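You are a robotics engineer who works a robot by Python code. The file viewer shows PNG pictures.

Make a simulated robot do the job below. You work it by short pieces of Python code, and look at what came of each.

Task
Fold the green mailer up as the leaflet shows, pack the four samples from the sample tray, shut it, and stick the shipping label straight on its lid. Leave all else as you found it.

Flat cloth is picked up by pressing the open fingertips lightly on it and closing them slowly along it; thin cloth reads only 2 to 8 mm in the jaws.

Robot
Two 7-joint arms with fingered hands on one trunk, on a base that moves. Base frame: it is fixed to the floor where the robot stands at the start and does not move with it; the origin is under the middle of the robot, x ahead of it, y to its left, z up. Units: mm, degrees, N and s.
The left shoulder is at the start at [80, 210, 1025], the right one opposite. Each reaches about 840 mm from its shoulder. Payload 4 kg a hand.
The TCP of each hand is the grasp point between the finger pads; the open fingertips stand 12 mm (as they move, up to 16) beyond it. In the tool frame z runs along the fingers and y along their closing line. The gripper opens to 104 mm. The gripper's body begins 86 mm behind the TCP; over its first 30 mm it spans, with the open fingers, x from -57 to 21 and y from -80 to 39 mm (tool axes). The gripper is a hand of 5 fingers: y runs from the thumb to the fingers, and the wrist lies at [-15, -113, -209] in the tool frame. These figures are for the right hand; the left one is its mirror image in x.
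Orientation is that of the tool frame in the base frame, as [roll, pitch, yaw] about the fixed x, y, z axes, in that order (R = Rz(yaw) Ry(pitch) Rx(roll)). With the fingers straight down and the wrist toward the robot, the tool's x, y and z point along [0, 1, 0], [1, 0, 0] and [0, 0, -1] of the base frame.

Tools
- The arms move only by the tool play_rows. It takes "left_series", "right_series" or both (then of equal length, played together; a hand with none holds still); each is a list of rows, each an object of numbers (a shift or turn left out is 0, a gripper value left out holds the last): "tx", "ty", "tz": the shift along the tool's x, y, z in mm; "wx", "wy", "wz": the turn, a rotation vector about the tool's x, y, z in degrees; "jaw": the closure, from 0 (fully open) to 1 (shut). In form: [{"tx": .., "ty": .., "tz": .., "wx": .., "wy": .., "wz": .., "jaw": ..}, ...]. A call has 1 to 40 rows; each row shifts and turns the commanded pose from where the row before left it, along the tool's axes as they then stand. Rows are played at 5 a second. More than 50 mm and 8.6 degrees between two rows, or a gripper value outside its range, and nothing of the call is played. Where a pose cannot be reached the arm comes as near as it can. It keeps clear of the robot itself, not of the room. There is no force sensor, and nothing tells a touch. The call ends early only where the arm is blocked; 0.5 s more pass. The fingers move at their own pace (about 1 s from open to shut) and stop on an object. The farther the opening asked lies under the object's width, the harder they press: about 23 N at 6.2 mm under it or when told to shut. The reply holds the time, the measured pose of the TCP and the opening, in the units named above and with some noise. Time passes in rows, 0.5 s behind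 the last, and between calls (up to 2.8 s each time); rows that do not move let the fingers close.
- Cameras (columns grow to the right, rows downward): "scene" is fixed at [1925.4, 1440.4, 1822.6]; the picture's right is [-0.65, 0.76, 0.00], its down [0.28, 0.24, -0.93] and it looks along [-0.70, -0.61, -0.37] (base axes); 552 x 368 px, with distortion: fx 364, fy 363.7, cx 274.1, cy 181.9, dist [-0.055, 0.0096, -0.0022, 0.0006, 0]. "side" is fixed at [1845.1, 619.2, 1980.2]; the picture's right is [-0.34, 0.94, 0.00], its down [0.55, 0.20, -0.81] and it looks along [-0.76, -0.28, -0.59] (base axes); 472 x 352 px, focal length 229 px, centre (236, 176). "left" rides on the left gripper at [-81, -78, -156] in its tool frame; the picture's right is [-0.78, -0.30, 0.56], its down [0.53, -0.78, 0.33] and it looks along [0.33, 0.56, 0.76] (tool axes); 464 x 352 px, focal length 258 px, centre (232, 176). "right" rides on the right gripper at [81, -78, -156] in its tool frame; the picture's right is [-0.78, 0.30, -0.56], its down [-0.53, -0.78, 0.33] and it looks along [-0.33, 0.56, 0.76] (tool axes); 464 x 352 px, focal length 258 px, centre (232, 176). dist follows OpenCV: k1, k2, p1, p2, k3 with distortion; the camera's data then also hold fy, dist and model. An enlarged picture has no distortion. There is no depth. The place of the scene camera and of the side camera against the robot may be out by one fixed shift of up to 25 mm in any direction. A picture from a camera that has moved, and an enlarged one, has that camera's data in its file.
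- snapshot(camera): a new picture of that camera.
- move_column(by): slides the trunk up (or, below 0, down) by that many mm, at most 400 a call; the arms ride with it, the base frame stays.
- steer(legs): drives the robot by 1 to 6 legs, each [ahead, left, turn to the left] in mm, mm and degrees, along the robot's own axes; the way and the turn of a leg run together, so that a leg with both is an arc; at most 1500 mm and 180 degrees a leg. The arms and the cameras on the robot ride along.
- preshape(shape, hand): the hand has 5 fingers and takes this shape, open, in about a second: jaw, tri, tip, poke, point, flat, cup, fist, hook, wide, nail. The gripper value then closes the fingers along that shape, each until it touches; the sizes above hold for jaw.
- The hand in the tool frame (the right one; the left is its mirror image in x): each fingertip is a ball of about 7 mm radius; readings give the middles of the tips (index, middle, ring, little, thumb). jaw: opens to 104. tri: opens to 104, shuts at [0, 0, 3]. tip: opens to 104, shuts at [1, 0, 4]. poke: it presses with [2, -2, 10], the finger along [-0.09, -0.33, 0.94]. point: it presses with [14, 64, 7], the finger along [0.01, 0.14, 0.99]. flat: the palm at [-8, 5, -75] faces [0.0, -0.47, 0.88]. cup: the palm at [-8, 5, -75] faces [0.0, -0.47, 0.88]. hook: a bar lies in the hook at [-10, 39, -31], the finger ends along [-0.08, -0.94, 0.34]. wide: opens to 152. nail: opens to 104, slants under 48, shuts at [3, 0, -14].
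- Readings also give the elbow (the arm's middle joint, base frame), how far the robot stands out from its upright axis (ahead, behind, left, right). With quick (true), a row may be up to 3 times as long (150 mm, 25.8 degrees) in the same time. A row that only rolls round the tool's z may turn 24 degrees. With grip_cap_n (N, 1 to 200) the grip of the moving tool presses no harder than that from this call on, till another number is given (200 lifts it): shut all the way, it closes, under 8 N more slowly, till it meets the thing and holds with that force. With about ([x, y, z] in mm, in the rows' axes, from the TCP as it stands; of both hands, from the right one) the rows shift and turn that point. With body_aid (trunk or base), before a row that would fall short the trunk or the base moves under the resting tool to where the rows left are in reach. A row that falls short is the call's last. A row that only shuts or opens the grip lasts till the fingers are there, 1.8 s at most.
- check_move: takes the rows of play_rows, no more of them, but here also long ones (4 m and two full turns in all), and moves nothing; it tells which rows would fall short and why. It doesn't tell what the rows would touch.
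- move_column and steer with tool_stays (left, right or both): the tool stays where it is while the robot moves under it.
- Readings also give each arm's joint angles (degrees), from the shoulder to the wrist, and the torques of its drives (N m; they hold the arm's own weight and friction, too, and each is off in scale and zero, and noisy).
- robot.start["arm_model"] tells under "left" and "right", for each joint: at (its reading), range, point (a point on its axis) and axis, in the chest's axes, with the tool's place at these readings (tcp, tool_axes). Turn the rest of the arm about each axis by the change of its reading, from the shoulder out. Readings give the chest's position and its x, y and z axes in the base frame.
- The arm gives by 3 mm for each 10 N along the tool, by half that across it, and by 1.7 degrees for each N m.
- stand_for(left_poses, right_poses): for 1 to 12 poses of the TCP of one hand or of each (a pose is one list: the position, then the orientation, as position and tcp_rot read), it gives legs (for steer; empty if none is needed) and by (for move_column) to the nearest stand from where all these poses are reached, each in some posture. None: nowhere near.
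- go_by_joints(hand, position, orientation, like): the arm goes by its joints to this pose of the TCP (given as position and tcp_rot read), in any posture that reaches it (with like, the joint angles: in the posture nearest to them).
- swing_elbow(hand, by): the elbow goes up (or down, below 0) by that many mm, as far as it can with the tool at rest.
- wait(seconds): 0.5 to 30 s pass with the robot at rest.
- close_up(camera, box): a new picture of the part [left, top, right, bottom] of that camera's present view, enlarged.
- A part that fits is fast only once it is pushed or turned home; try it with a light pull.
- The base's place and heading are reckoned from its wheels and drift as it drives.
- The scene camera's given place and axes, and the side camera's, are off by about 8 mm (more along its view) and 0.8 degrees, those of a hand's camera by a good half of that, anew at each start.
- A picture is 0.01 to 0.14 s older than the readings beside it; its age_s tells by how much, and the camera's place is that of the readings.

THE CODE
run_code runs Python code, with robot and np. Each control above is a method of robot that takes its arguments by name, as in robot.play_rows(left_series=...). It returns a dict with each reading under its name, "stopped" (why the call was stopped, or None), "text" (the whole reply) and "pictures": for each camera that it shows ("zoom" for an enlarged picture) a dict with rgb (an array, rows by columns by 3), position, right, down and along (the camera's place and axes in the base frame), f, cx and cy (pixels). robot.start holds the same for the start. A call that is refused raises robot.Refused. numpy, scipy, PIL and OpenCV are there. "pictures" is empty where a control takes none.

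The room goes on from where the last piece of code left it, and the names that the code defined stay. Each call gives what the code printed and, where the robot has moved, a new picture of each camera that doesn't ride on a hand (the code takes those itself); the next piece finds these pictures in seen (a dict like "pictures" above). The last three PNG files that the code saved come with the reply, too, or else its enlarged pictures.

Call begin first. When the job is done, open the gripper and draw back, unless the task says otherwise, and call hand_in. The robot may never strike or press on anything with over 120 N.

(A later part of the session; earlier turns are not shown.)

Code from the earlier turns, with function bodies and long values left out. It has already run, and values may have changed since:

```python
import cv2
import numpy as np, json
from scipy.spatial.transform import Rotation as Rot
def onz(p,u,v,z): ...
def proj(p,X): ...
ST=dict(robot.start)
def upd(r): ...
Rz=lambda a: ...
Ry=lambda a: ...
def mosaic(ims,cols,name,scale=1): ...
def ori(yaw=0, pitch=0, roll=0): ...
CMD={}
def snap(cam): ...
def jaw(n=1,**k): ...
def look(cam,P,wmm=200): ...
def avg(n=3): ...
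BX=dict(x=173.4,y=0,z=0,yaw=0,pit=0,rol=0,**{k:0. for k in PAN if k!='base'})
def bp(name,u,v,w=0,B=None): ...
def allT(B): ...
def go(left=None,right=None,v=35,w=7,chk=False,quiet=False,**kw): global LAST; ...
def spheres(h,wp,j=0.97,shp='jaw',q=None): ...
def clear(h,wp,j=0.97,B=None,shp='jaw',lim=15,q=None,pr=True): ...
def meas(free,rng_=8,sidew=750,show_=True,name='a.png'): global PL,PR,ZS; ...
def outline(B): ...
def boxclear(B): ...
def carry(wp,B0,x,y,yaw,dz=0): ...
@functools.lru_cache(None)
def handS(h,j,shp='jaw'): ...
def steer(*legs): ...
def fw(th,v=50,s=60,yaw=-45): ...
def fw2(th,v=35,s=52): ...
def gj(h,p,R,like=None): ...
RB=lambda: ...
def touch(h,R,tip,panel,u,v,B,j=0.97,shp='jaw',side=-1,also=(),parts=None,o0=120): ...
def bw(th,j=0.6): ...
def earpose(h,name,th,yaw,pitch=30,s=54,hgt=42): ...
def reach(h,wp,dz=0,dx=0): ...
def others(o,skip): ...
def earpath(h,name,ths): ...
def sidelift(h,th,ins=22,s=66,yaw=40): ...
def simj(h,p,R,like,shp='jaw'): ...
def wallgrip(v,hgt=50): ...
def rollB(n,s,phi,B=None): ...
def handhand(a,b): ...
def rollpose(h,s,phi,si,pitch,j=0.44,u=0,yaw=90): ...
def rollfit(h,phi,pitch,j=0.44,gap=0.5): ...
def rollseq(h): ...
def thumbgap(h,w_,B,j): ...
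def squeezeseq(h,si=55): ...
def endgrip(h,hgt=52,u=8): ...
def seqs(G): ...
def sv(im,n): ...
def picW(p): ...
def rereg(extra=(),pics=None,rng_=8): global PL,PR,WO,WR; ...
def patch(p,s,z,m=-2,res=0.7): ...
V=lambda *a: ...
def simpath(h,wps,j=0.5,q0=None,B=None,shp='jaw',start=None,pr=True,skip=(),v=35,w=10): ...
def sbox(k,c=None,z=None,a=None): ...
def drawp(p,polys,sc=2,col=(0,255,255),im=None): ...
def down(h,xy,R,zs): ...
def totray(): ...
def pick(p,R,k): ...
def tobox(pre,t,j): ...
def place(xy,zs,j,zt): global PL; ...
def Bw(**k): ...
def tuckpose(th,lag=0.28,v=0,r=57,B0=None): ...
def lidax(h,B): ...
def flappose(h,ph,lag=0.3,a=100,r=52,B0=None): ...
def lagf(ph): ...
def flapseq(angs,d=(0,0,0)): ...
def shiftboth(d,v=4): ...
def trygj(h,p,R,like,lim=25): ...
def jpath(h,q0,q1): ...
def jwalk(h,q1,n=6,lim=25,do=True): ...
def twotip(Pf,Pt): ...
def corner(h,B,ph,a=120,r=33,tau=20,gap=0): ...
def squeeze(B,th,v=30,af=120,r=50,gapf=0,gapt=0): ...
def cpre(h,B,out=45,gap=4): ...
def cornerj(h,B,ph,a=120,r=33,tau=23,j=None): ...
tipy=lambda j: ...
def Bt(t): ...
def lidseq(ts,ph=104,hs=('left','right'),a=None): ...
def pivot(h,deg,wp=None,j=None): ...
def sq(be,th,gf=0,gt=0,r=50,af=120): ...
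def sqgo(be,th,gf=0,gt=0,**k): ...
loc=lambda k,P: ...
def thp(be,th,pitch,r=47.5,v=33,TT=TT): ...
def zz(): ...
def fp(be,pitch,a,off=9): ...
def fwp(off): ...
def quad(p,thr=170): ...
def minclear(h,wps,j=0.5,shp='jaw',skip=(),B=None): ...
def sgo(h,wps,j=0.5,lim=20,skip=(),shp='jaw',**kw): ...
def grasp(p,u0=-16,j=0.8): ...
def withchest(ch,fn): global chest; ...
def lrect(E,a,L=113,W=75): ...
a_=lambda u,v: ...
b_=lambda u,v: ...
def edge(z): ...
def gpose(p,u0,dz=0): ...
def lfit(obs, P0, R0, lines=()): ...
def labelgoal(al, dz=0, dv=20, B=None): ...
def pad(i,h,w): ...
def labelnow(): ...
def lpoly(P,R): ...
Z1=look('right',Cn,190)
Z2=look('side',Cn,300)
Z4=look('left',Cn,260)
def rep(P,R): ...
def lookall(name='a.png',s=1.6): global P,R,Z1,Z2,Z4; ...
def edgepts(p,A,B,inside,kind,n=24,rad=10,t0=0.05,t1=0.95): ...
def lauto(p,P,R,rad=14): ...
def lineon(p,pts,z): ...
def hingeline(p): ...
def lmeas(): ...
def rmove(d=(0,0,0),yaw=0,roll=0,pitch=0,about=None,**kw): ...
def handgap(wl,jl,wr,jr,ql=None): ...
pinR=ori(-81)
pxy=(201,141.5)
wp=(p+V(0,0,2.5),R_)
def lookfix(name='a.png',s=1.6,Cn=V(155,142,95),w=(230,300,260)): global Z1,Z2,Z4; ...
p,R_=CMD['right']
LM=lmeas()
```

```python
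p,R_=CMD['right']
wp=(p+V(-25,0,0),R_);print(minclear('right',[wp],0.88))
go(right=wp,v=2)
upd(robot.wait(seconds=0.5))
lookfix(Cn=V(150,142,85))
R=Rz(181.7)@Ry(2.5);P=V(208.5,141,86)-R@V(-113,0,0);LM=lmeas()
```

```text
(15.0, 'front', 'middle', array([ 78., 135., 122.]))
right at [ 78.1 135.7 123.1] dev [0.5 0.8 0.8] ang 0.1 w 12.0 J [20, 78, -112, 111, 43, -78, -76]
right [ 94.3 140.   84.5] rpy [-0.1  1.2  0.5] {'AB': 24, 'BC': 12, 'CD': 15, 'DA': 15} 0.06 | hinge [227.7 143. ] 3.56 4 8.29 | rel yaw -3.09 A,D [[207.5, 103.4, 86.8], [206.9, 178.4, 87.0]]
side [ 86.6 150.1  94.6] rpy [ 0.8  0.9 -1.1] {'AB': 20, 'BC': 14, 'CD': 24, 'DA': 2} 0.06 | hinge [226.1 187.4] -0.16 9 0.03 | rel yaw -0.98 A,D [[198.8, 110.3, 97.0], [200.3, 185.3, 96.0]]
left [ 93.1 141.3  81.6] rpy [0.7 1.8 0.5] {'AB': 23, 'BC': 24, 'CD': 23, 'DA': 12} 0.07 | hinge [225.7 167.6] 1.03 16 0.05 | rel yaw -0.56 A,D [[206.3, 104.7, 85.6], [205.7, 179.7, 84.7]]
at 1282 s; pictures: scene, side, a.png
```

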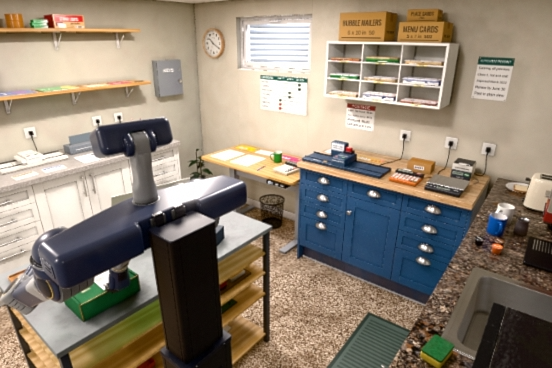

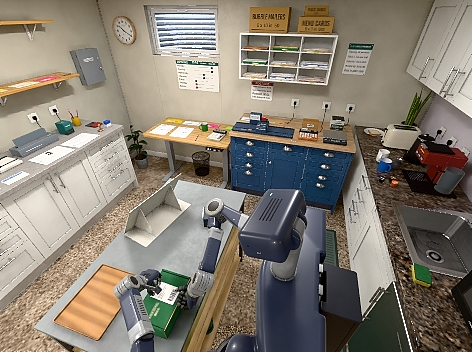

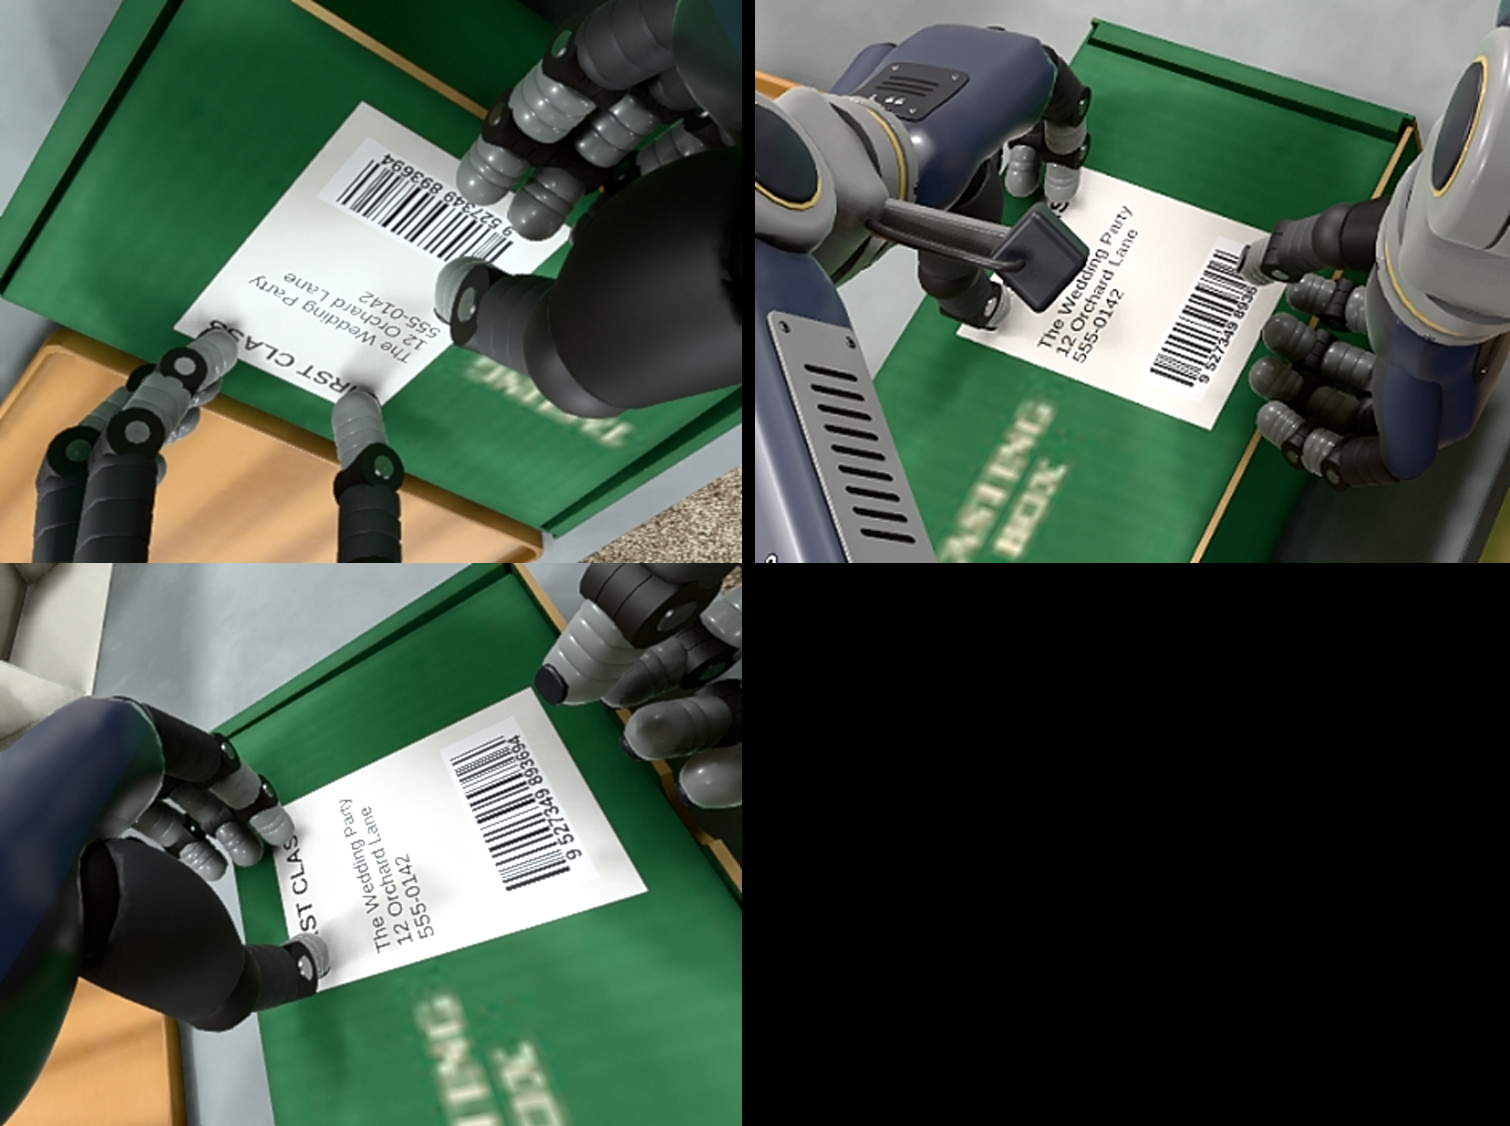

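```python
p,R_=CMD['right']
sgo('right',[(p+V(-25,-5,35),R_),(V(20,40,215),ori(176,-50))],j=0.88,lim=10,v=20,w=5)
down('left',pxy,pinR,[97,95.5])
upd(robot.wait(seconds=1))
go(left=(V(*pxy,112),pinR),v=6)
lookfix(Cn=V(150,142,85),w=(330,300,260))
P,R=LM[2];LM=lmeas()
```

```text
clearance (35.9, 'front', 'middle', array([ 65., 132., 140.]))
CHK every row is in reach
right at [ 21.1  40.6 216.2] dev [1.1 0.6 1.2] ang 0.4 w 12.7 J [42, 91, -93, 127, 76, -87, -90]
97 [-0.7  0.2  0.3] [-1.33, 13.84, 3.57, 5.13, 0.41, 0.45, 0.02] 36.9
95.5 [-1.   0.6  1.7] [-0.98, 13.77, 3.17, 4.36, 0.09, 0.41, 0.02] 37.0
left at [200.2 140.7 112.4] dev [-0.8 -0.8  0.4] ang 0.2 w 37.6 J [7, 61, -61, 54, 77, -67, -49]
right [ 93.5 137.5  85.4] rpy [-0.3  1.1  0.7] {'AB': 19, 'BC': 7, 'CD': 13, 'DA': 21} 0.04 | hinge [227.9 160.4] 1.26 35 0.06 | rel yaw -0.56 A,D [[206.9, 101.4, 87.4], [206.0, 176.4, 87.8]]
side [ 86.  150.6  96. ] rpy [ 0.7  1.  -1.1] {'AB': 24, 'BC': 24, 'CD': 24, 'DA': 4} 0.04 | hinge [225.4 179. ] -3.6 11 0.71 | rel yaw 2.49 A,D [[198.3, 110.9, 98.5], [199.7, 185.9, 97.5]]
left [ 93.5 140.7  82.5] rpy [0.8 1.8 0.6] {'AB': 24, 'BC': 24, 'CD': 24, 'DA': 13} 0.05 | hinge [226.9 165.4] 1.08 18 0.05 | rel yaw -0.5 A,D [[206.8, 104.4, 86.6], [206.1, 179.4, 85.5]]
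at 1289 s; pictures: scene, side, a.png
```

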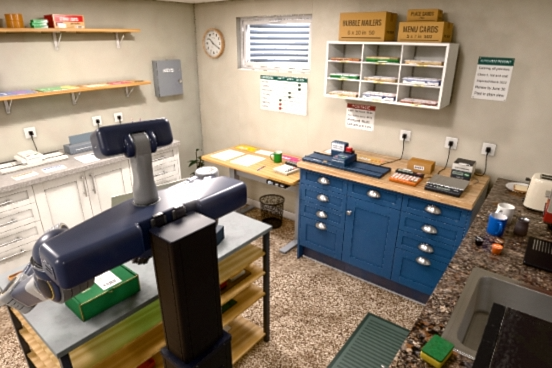

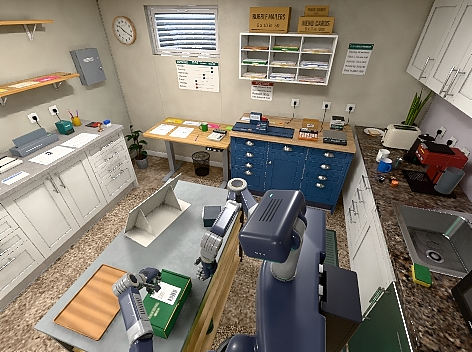

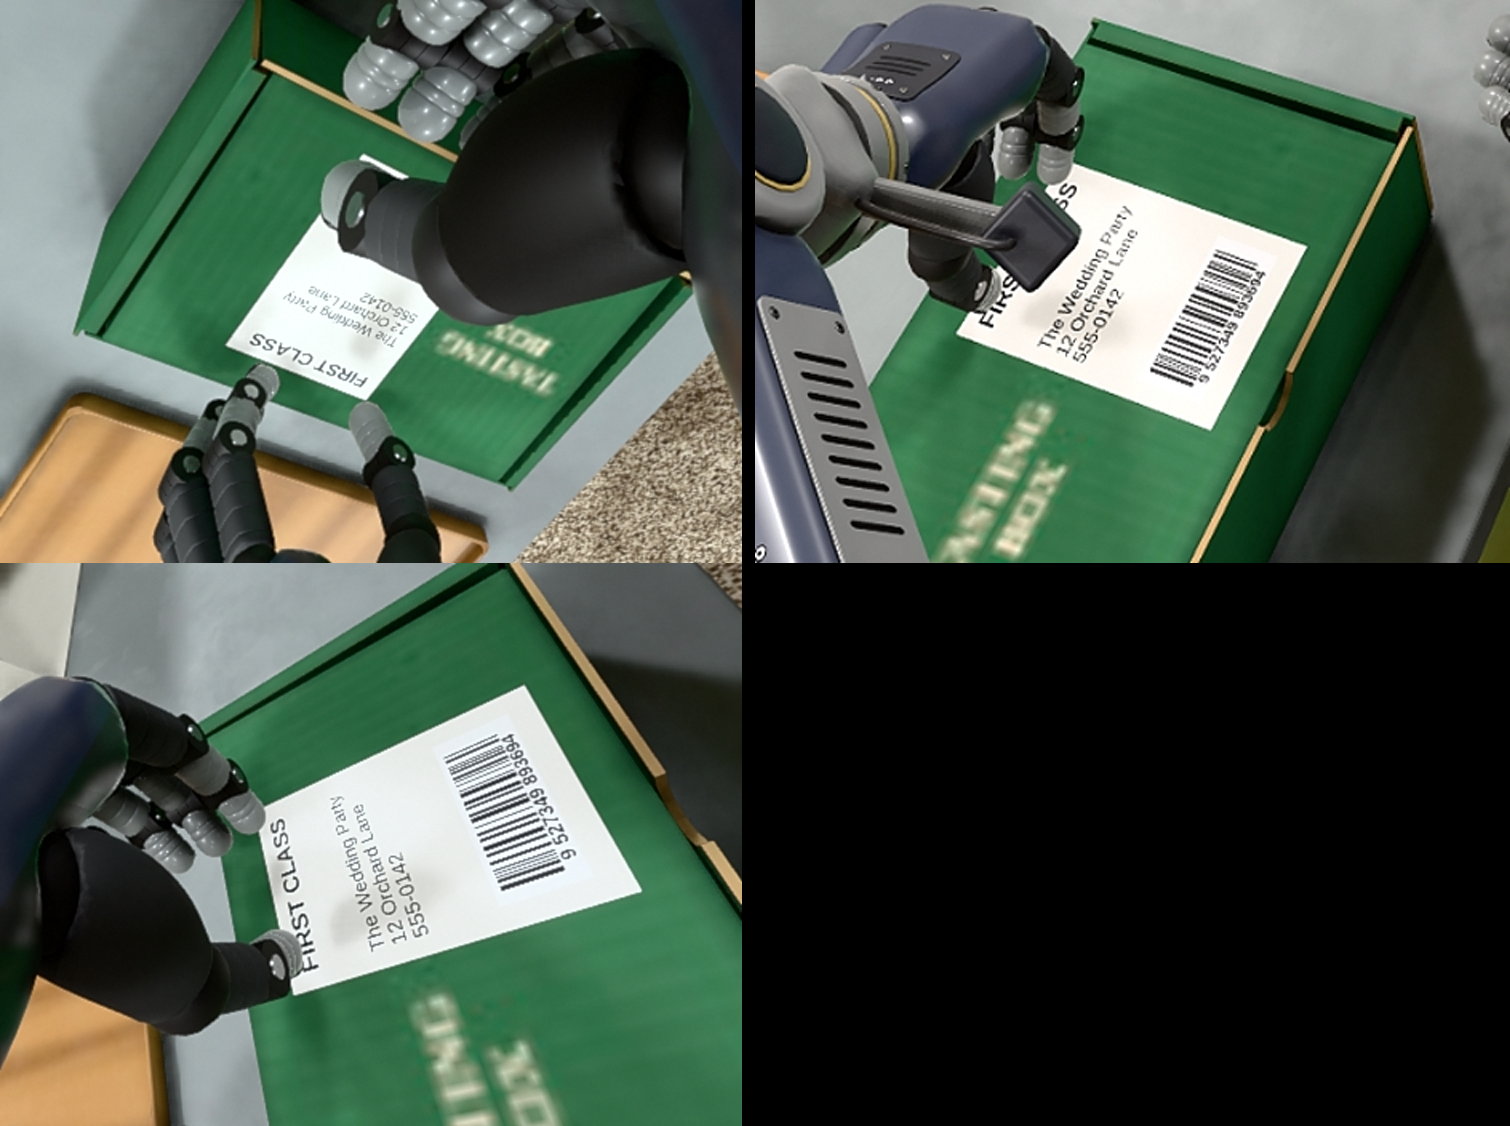

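```python
sgo('right',[(V(30,-30,230),ori(170,-45))],j=0.88,lim=30,v=25,w=5)
def press(x,y,z0,zmin,R_=None,dv=2.6,zup=110):
    R_=pinR if R_ is None else R_
    print('gap',handgap((V(x,y,z0),R_),0.65,CMD['right'],0.88))
    go(left=[(V(x,y,zup),R_),(V(x,y,z0),R_)],v=12,quiet=True)
    z=z0;log=[]
    while z>zmin:
        z-=2;go(left=(V(x,y,z),R_),v=4,quiet=True);a=avg(2)['left'];d=a[0][2]-z;log.append((z,round(d,1),ST['left_joint torques'][1]))
        if d>=dv:break
    upd(robot.wait(seconds=0.5))
    print(x,y,log);go(left=(V(x,y,zup),R_),v=8,quiet=True)
pR=ori(-86)
press(172,142,100,90,pR)
press(148,142,99,88,pR)
lookfix(Cn=V(150,142,85),w=(330,300,260))
P,R=LM[2];LM=lmeas()
```

```text
clearance (125.9, 'sP', 'middle', array([ 23.,  17., 220.]))
CHK every row is in reach
right at [ 30.7 -29.5 230.1] dev [0.7 0.5 0.1] ang 0.1 w 12.8 J [57, 93, -89, 124, 85, -88, -103]
gap (np.float64(161.1), 'index', 'little')
172 142 [(98, np.float64(-0.4), 14.37), (96, np.float64(-0.4), 13.25), (94, np.float64(1.7), 12.72), (92, np.float64(3.5), 10.82)]
gap (np.float64(143.0), 'index', 'little')
148 142 [(97, np.float64(-1.4), 13.58), (95, np.float64(2.2), 11.77), (93, np.float64(4.1), 11.4)]
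right [ 93.5 134.7  85.4] rpy [-0.2  1.5  0.5] {'AB': 10, 'BC': 0, 'CD': 12, 'DA': 8} 0.03 | hinge [228.8 107.6] 4.75 17 1.16 | rel yaw -4.24 A,D [[206.8, 98.2, 88.2], [206.1, 173.2, 88.5]]
Traceback (most recent call last):
  File "code233", line 16, in <module>
    P,R=LM[2];LM=lmeas()
                 ~~~~~^^
  File "code222", line 47, in lmeas
    P_,R_,cnt,res,L=lauto(z,P,R,22);c,a,n,sd=hingeline(z)
                                             ~~~~~~~~~^^^
  File "code222", line 43, in hingeline
    return lineon(p,edgepts(p,A,B,bp('lid',-230,0,-2),'green',n=50,rad=22),A[2])
  File "code222", line 36, in lineon
    Q=np.array([onz(p,u,v,z) for u,v in pts])[:,:2];keep=np.ones(len(Q),bool)
      ~~~~~~~~~~~~~~~~~~~~~~~~~~~~~~~~~~~~~~~^^^^^^
IndexError: too many indices for array: array is 1-dimensional, but 2 were indexed
at 1307 s; pictures: scene, side, a.png
```

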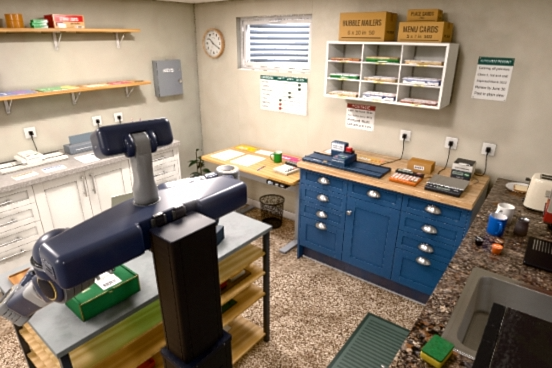

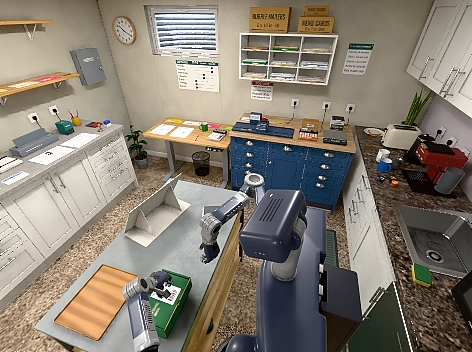

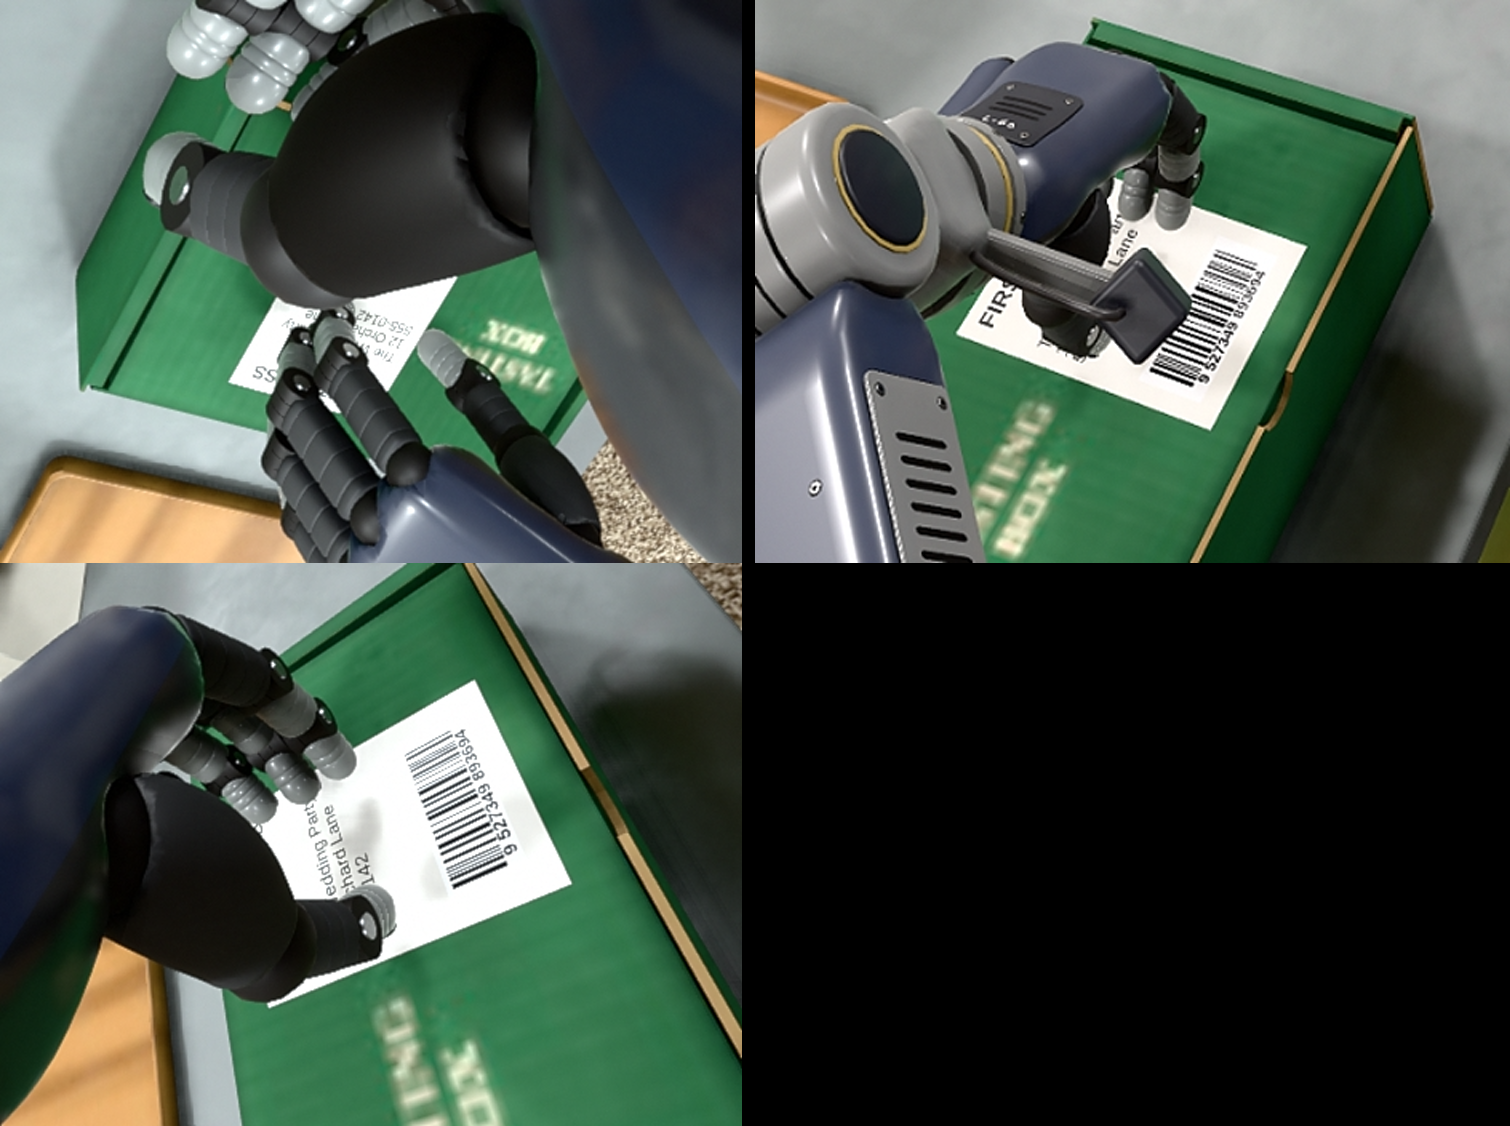

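```python
press(126,142,98,86,pR)
press(108,142,97,85,ori(-82))
jaw(left=0.92)
for x,z0 in((110,97),(150,98),(188,100)):
    press(x,142,z0,z0-12,pR)
sgo('left',[(V(180,160,150),pR),(V(170,260,200),ori(-75))],j=0.92,lim=8,v=20,w=5)
lookfix(Cn=V(150,142,85),w=(330,300,300))
```

```text
gap (np.float64(127.9), 'index', 'little')
126 142 [(96, np.float64(0.1), 11.92), (94, np.float64(1.5), 11.77), (92, np.float64(3.8), 9.24)]
gap (np.float64(117.9), 'index', 'little')
108 142 [(95, np.float64(-0.9), 11.65), (93, np.float64(2.5), 9.82), (91, np.float64(4.3), 10.05)]
left w 8.7 tips [[-6.2, 11.8, 3.4], [10.5, 11.8, 4.4], [26.3, 11.5, 0.2], [41.7, 13.9, -12.1], [0.0, -13.3, 3.1]]
gap (np.float64(118.2), 'index', 'little')
110 142 [(95, np.float64(0.1), 11.25), (93, np.float64(2.0), 9.83), (91, np.float64(2.5), 9.87), (89, np.float64(5.4), 8.79)]
gap (np.float64(144.8), 'index', 'little')
150 142 [(96, np.float64(1.3), 13.18), (94, np.float64(2.2), 11.59), (92, np.float64(3.3), 10.6)]
gap (np.float64(174.1), 'index', 'little')
188 142 [(98, np.float64(-0.1), 14.88), (96, np.float64(2.8), 13.28)]
clearance (30.7, 'lid', 'middle', array([184., 151., 130.]))
CHK every row is in reach
left at [170.7 259.9 199.7] dev [ 0.7 -0.1 -0.3] ang 0.4 w 9.2 J [30, 63, -61, 78, 79, -80, -39]
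at 1348 s; pictures: scene, side, a.png
```

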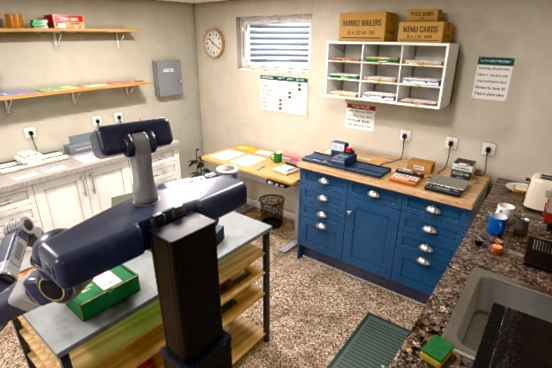

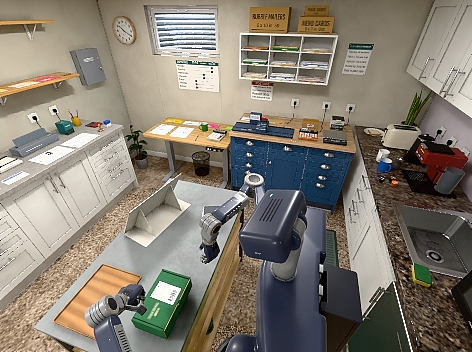

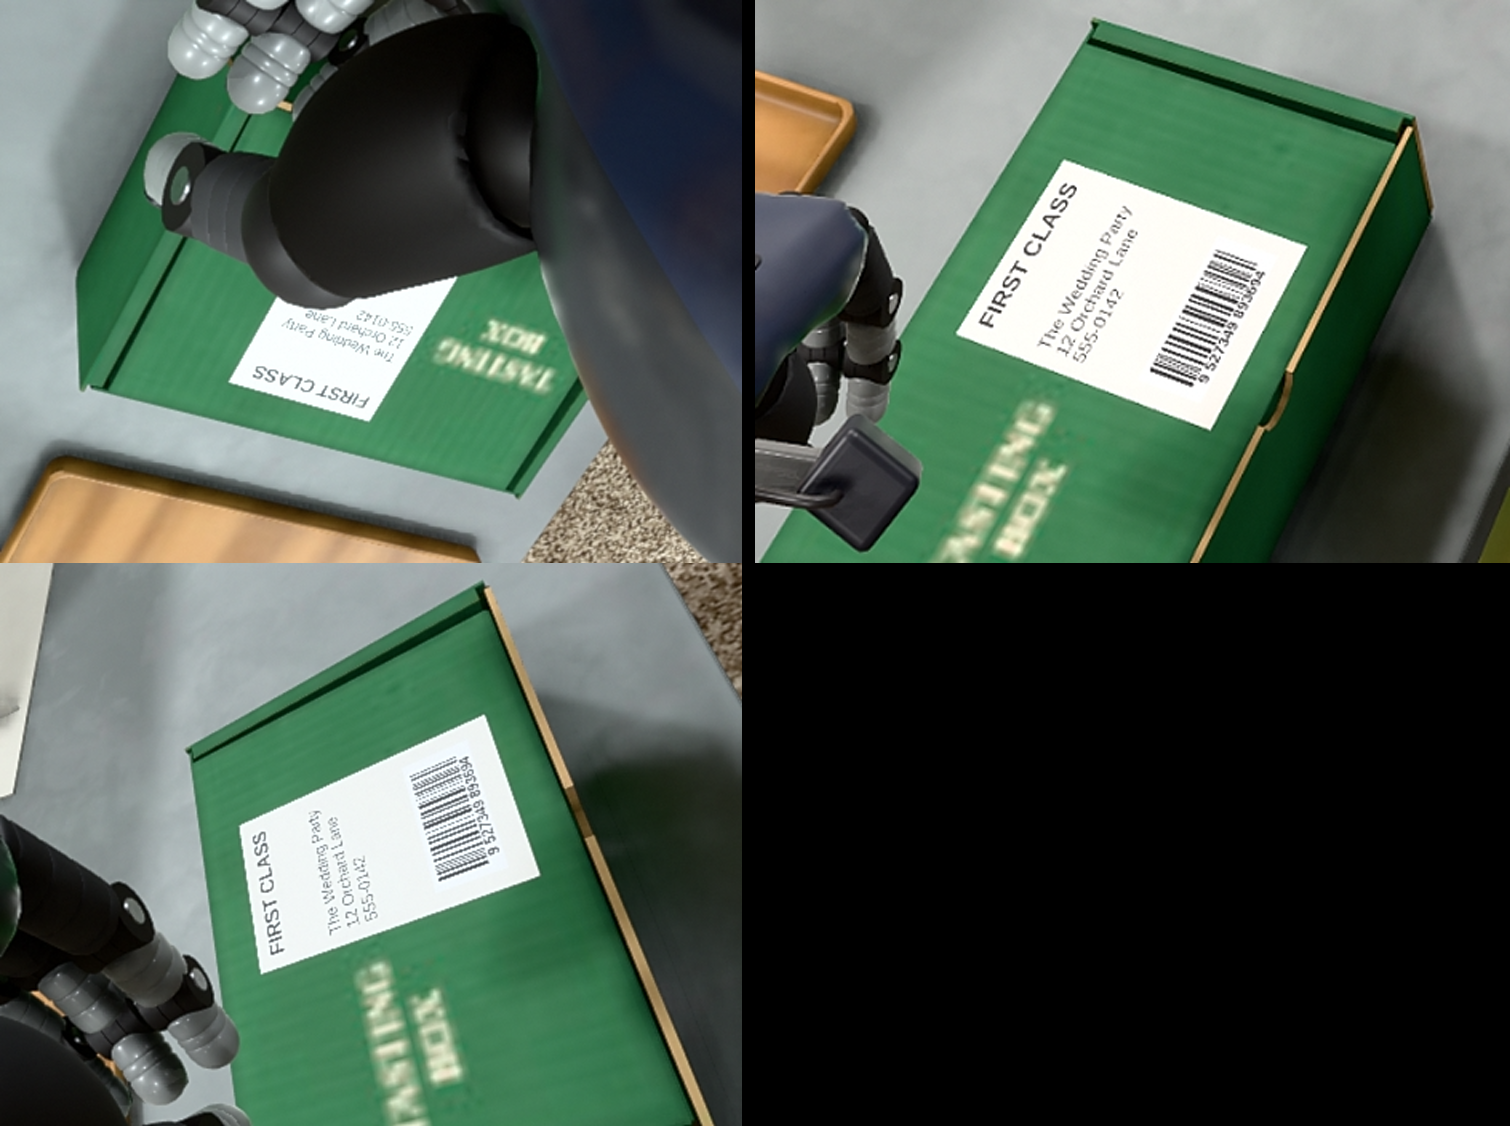

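```python
def relmeas():
    z=look('side',V(150,150,85),380);zl=snap('left')
    P_,R_,cnt,res,L=lauto(z,*LM[1],14)
    c,a,n,sd=hingeline(z)
    A,B=bp('sP',0,0) if False else None,None
    e=Rot.from_matrix(Rz(180)@R_).as_euler('xyz',degrees=True)
    ctr=onz(z,*proj(z,P_+R_@V(-56.5,0,0))[0],83)
    print('label ctr',np.round(ctr,2),'yaw',round(e[2],2),cnt,'hinge',np.round(c,1),round(a,2),n)
    return z
ZA=relmeas()
sgo('left',[(V(160,170,150),pR),(V(150,142,110),pR)],j=0.92,lim=8,v=20,w=5)
go(left=(V(150,142,94.5),pR),v=6)
go(left=(V(150,135,94.5),pR),v=1.5)
a=avg(2)['left'];print(a[0],ST['left_fingertips'])
go(left=(V(150,136,110),pR),v=6,quiet=True)
sgo('left',[(V(180,160,150),pR),(V(170,260,200),ori(-75))],j=0.92,lim=8,v=20,w=5)
ZB=relmeas()
d=np.abs(ZA['rgb'].astype(int)-ZB['rgb'].astype(int)).clip(0,60)*4
mosaic([ZA,ZB,d],2,'a.png',1.5)
```

```text
label ctr [148.6 143.9  83. ] yaw -1.2 {'AB': 24, 'BC': 24, 'CD': 24, 'DA': 24} hinge [226.  137.7] -0.02 34
clearance (12.2, 'lid', 'middle', array([150., 142., 110.]))
CHK every row is in reach
left at [149.9 143.6 110.3] dev [-0.1  1.6  0.3] ang 0.5 w 9.2 J [13, 57, -66, 67, 76, -69, -46]
left at [150.1 143.5  95.7] dev [0.1 1.5 1.2] ang 0.4 w 9.3 J [13, 56, -66, 65, 75, -68, -48]
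left at [149.5 137.   96. ] dev [-0.5  2.   1.5] ang 0.4 w 8.6 J [12, 56, -65, 65, 75, -67, -47]
[150.1 135.9  96.4] [[-6.1, 10.1, 4.0], [11.2, 11.1, 2.5], [26.3, 11.5, 0.2], [41.7, 13.9, -12.1], [-0.2, -9.3, 1.8]]
clearance (25.1, 'lid', 'middle', array([160., 144., 123.]))
CHK every row is in reach
left at [170.2 261.5 199.7] dev [ 0.2  1.5 -0.3] ang 0.4 w 6.0 J [30, 62, -60, 78, 78, -80, -39]
label ctr [148.6 143.9  83. ] yaw -1.19 {'AB': 24, 'BC': 24, 'CD': 24, 'DA': 24} hinge [226.  136.1] -0.01 33
at 1357 s; pictures: scene, side, a.png
```

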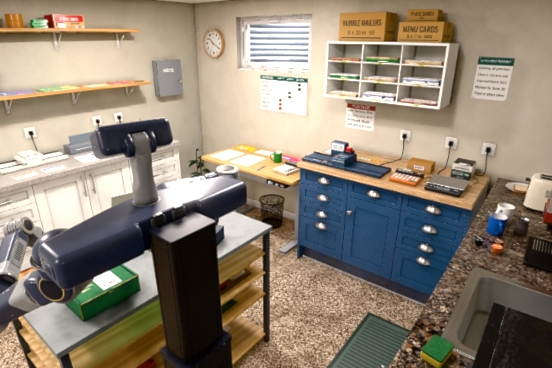

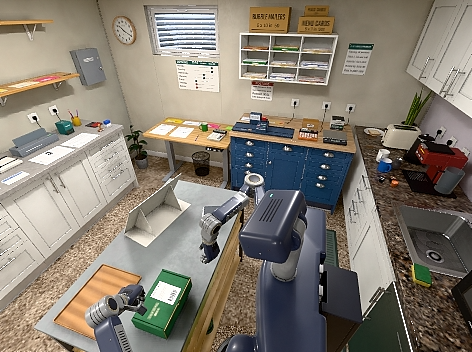

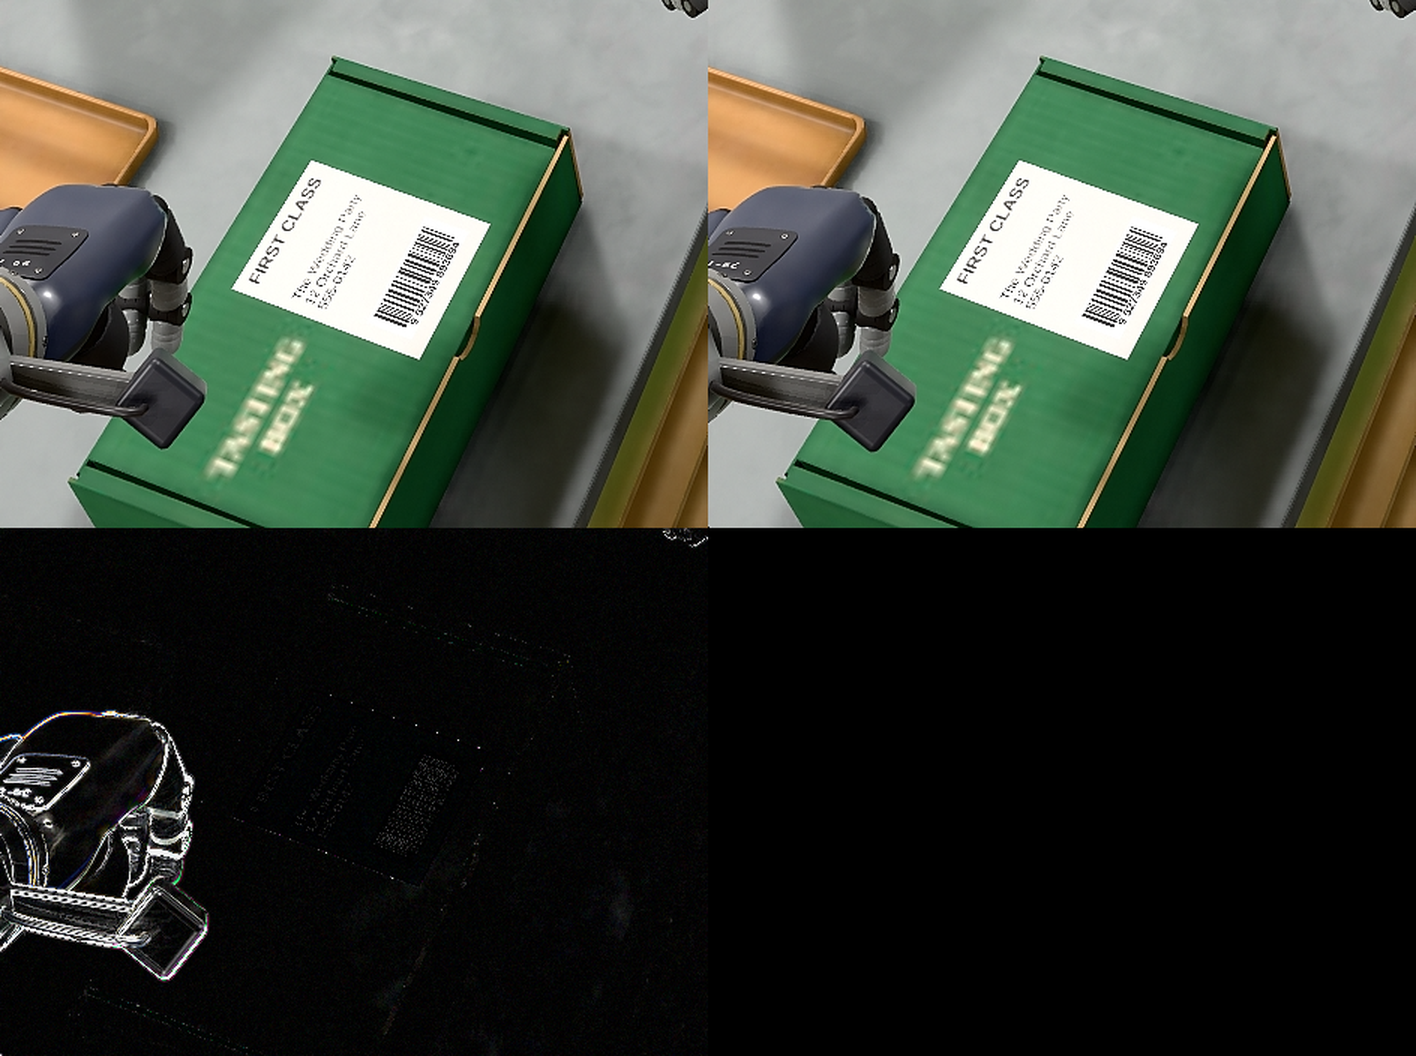

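```python
jaw(left=0.85);jaw(left=0.95)
sgo('left',[(V(160,170,150),pR),(V(150,158,110),pR)],j=0.92,lim=8,v=20,w=5)
def stroke(x,z,y0=160,y1=124):
    go(left=(V(x,y0,110),pR),v=15,quiet=True)
    go(left=(V(x,y0,z),pR),v=6,quiet=True)
    go(left=(V(x,y1,z),pR),v=3)
    go(left=(V(x,y1+1,110),pR),v=6,quiet=True)
stroke(148,93.5)
sgo('left',[(V(180,160,150),pR),(V(170,260,200),ori(-75))],j=0.92,lim=8,v=20,w=5)
ZB=relmeas()
d=np.abs(ZA['rgb'].astype(int)-ZB['rgb'].astype(int)).clip(0,60)*4
mosaic([ZB,d],2,'a.png',1.5)
```

```text
left w 12.3 tips [[-5.8, 13.6, 5.7], [11.4, 14.3, 3.7], [27.0, 15.2, -0.5], [43.0, 17.4, -11.7], [-0.6, -15.2, 2.8]]
left w 7.8 tips [[-5.8, 8.5, 2.6], [10.6, 10.0, 2.9], [26.9, 10.7, 0.3], [43.2, 12.1, -11.7], [0.2, -5.1, 1.0]]
clearance (12.2, 'lid', 'middle', array([150., 158., 110.]))
CHK every row is in reach
left at [150.1 157.5 108.9] dev [ 0.1 -0.5 -1.1] ang 0.3 w 4.5 J [16, 56, -66, 68, 76, -70, -47]
left at [148.8 124.8  96.1] dev [0.8 0.8 2.6] ang 0.4 w 6.3 J [10, 57, -66, 64, 75, -66, -46]
clearance (25.1, 'lid', 'middle', array([159., 137., 123.]))
CHK every row is in reach
left at [169.9 260.3 199. ] dev [-0.1  0.3 -1. ] ang 0.1 w 3.8 J [30, 63, -61, 78, 79, -80, -39]
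label ctr [148.6 143.8  83. ] yaw -1.19 {'AB': 24, 'BC': 24, 'CD': 24, 'DA': 24} hinge [226.  136.4] -0.0 33
at 1370 s; pictures: scene, side, a.png
```

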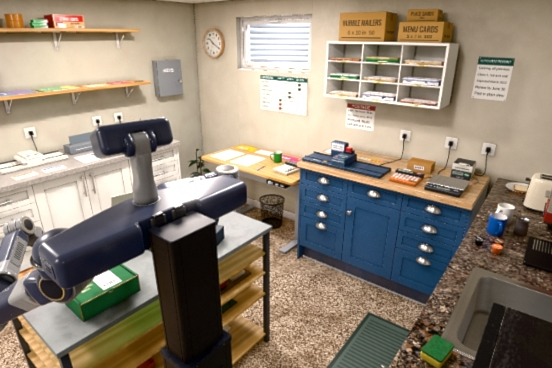

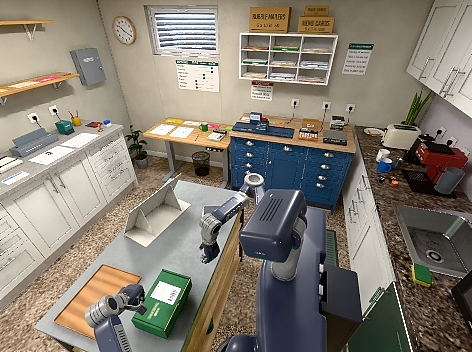

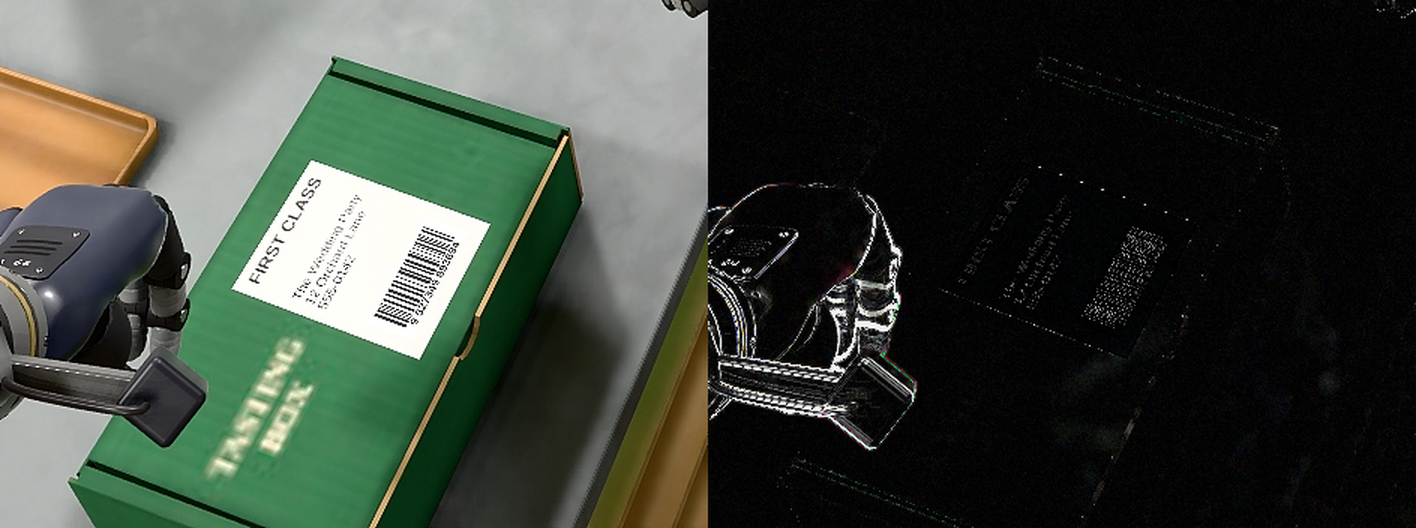

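```python
sgo('left',[(V(170,180,150),pR),(V(186,160,111),pR)],j=0.92,lim=8,v=20,w=5)
stroke(186,95.5,162,120)
stroke(110,92,162,120)
sgo('left',[(V(130,150,160),pR),(V(160,300,230),ori(-65))],j=0.92,lim=8,v=20,w=5)
jaw(left=0,right=0)
ZB=relmeas()
meas(['x','y','yaw','front','lid','back'],rng_=4)
```

```text
clearance (11.6, 'lid', 'middle', array([186., 160., 111.]))
CHK every row is in reach
left at [185.6 160.7 109.1] dev [-0.4  0.7 -1.9] ang 0.1 w 3.8 J [11, 60, -63, 57, 80, -70, -54]
left at [185.6 121.3  96.3] dev [-0.4  1.3  0.8] ang 0.4 w 5.6 J [4, 60, -62, 51, 79, -66, -53]
left at [110.6 121.6  94.8] dev [0.6 1.6 2.8] ang 0.3 w 4.8 J [14, 53, -69, 74, 71, -66, -40]
clearance (30.3, 'lid', 'middle', array([117., 131., 127.]))
CHK every row is in reach
left at [159.5 301.5 229.6] dev [-0.5  1.5 -0.4] ang 0.2 w 5.1 J [38, 63, -59, 86, 77, -83, -29]
left w 95.4 tips [[-5.7, 58.4, 2.6], [10.9, 58.6, 3.7], [28.0, 60.5, 0.4], [43.1, 57.3, -18.6], [-0.1, -59.3, 0.1]]
right w 104.3 tips [[6.3, 58.2, 3.2], [-10.7, 59.1, 4.3], [-28.1, 58.9, 0.1], [-43.5, 57.2, -19.2], [-0.3, -59.1, 2.4]]
label ctr [148.6 143.8  83. ] yaw -1.16 {'AB': 24, 'BC': 24, 'CD': 24, 'DA': 24} hinge [226.  151.8] -0.02 43
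{'x': 156.9, 'y': 163.1, 'yaw': -178.2, 'front': 89.9, 'lid': 92.5, 'back': 93.2} cost 12853
at 1396 s; pictures: scene, side, a.png
```

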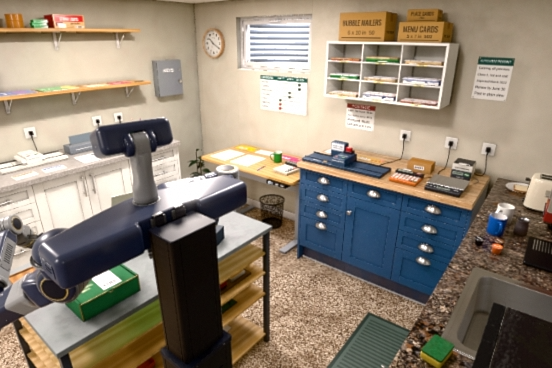

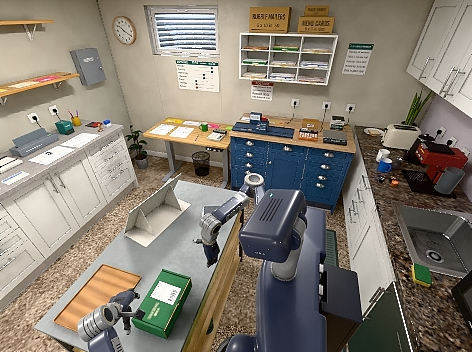

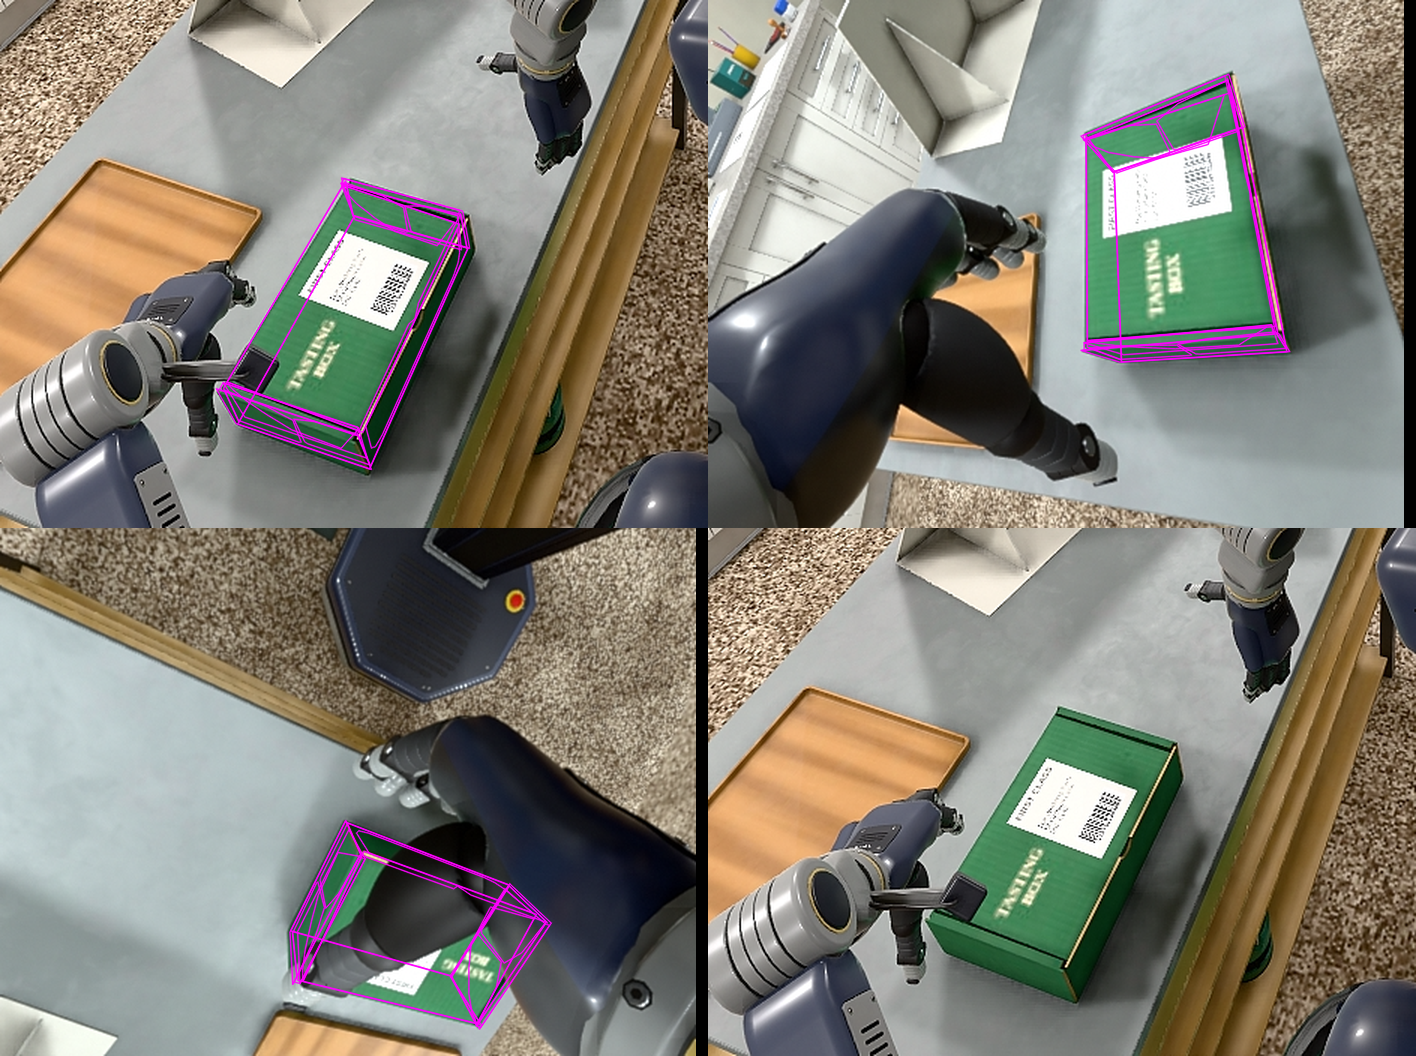

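```python
BX.update(x=150.055,y=164.8,yaw=-179.625,front=90,lid=92.5,back=89.9)
sgo('left',[(V(150,390,260),ori(-55))],j=0.0,lim=40,v=25)
zs=[look('side',V(80,280,50),140),look('side',V(80,45,50),140),look('scene',V(150,165,50),330),look('left',V(85,270,60),140),look('left',V(80,165,70),260),look('scene',V(80,280,45),150)]
mosaic([cv2.resize(z['rgb'],(640,470),interpolation=cv2.INTER_CUBIC) for z in zs],3,'a.png',0.85)
```

```text
clearance (137.2, 'rM', 'middle', array([158., 322., 238.]))
CHK every row is in reach
left at [149.2 388.8 260.7] dev [-0.8 -1.2  0.7] ang 0.3 w 95.4 J [49, 64, -56, 91, 78, -88, -26]
at 1406 s; pictures: scene, side, a.png
```

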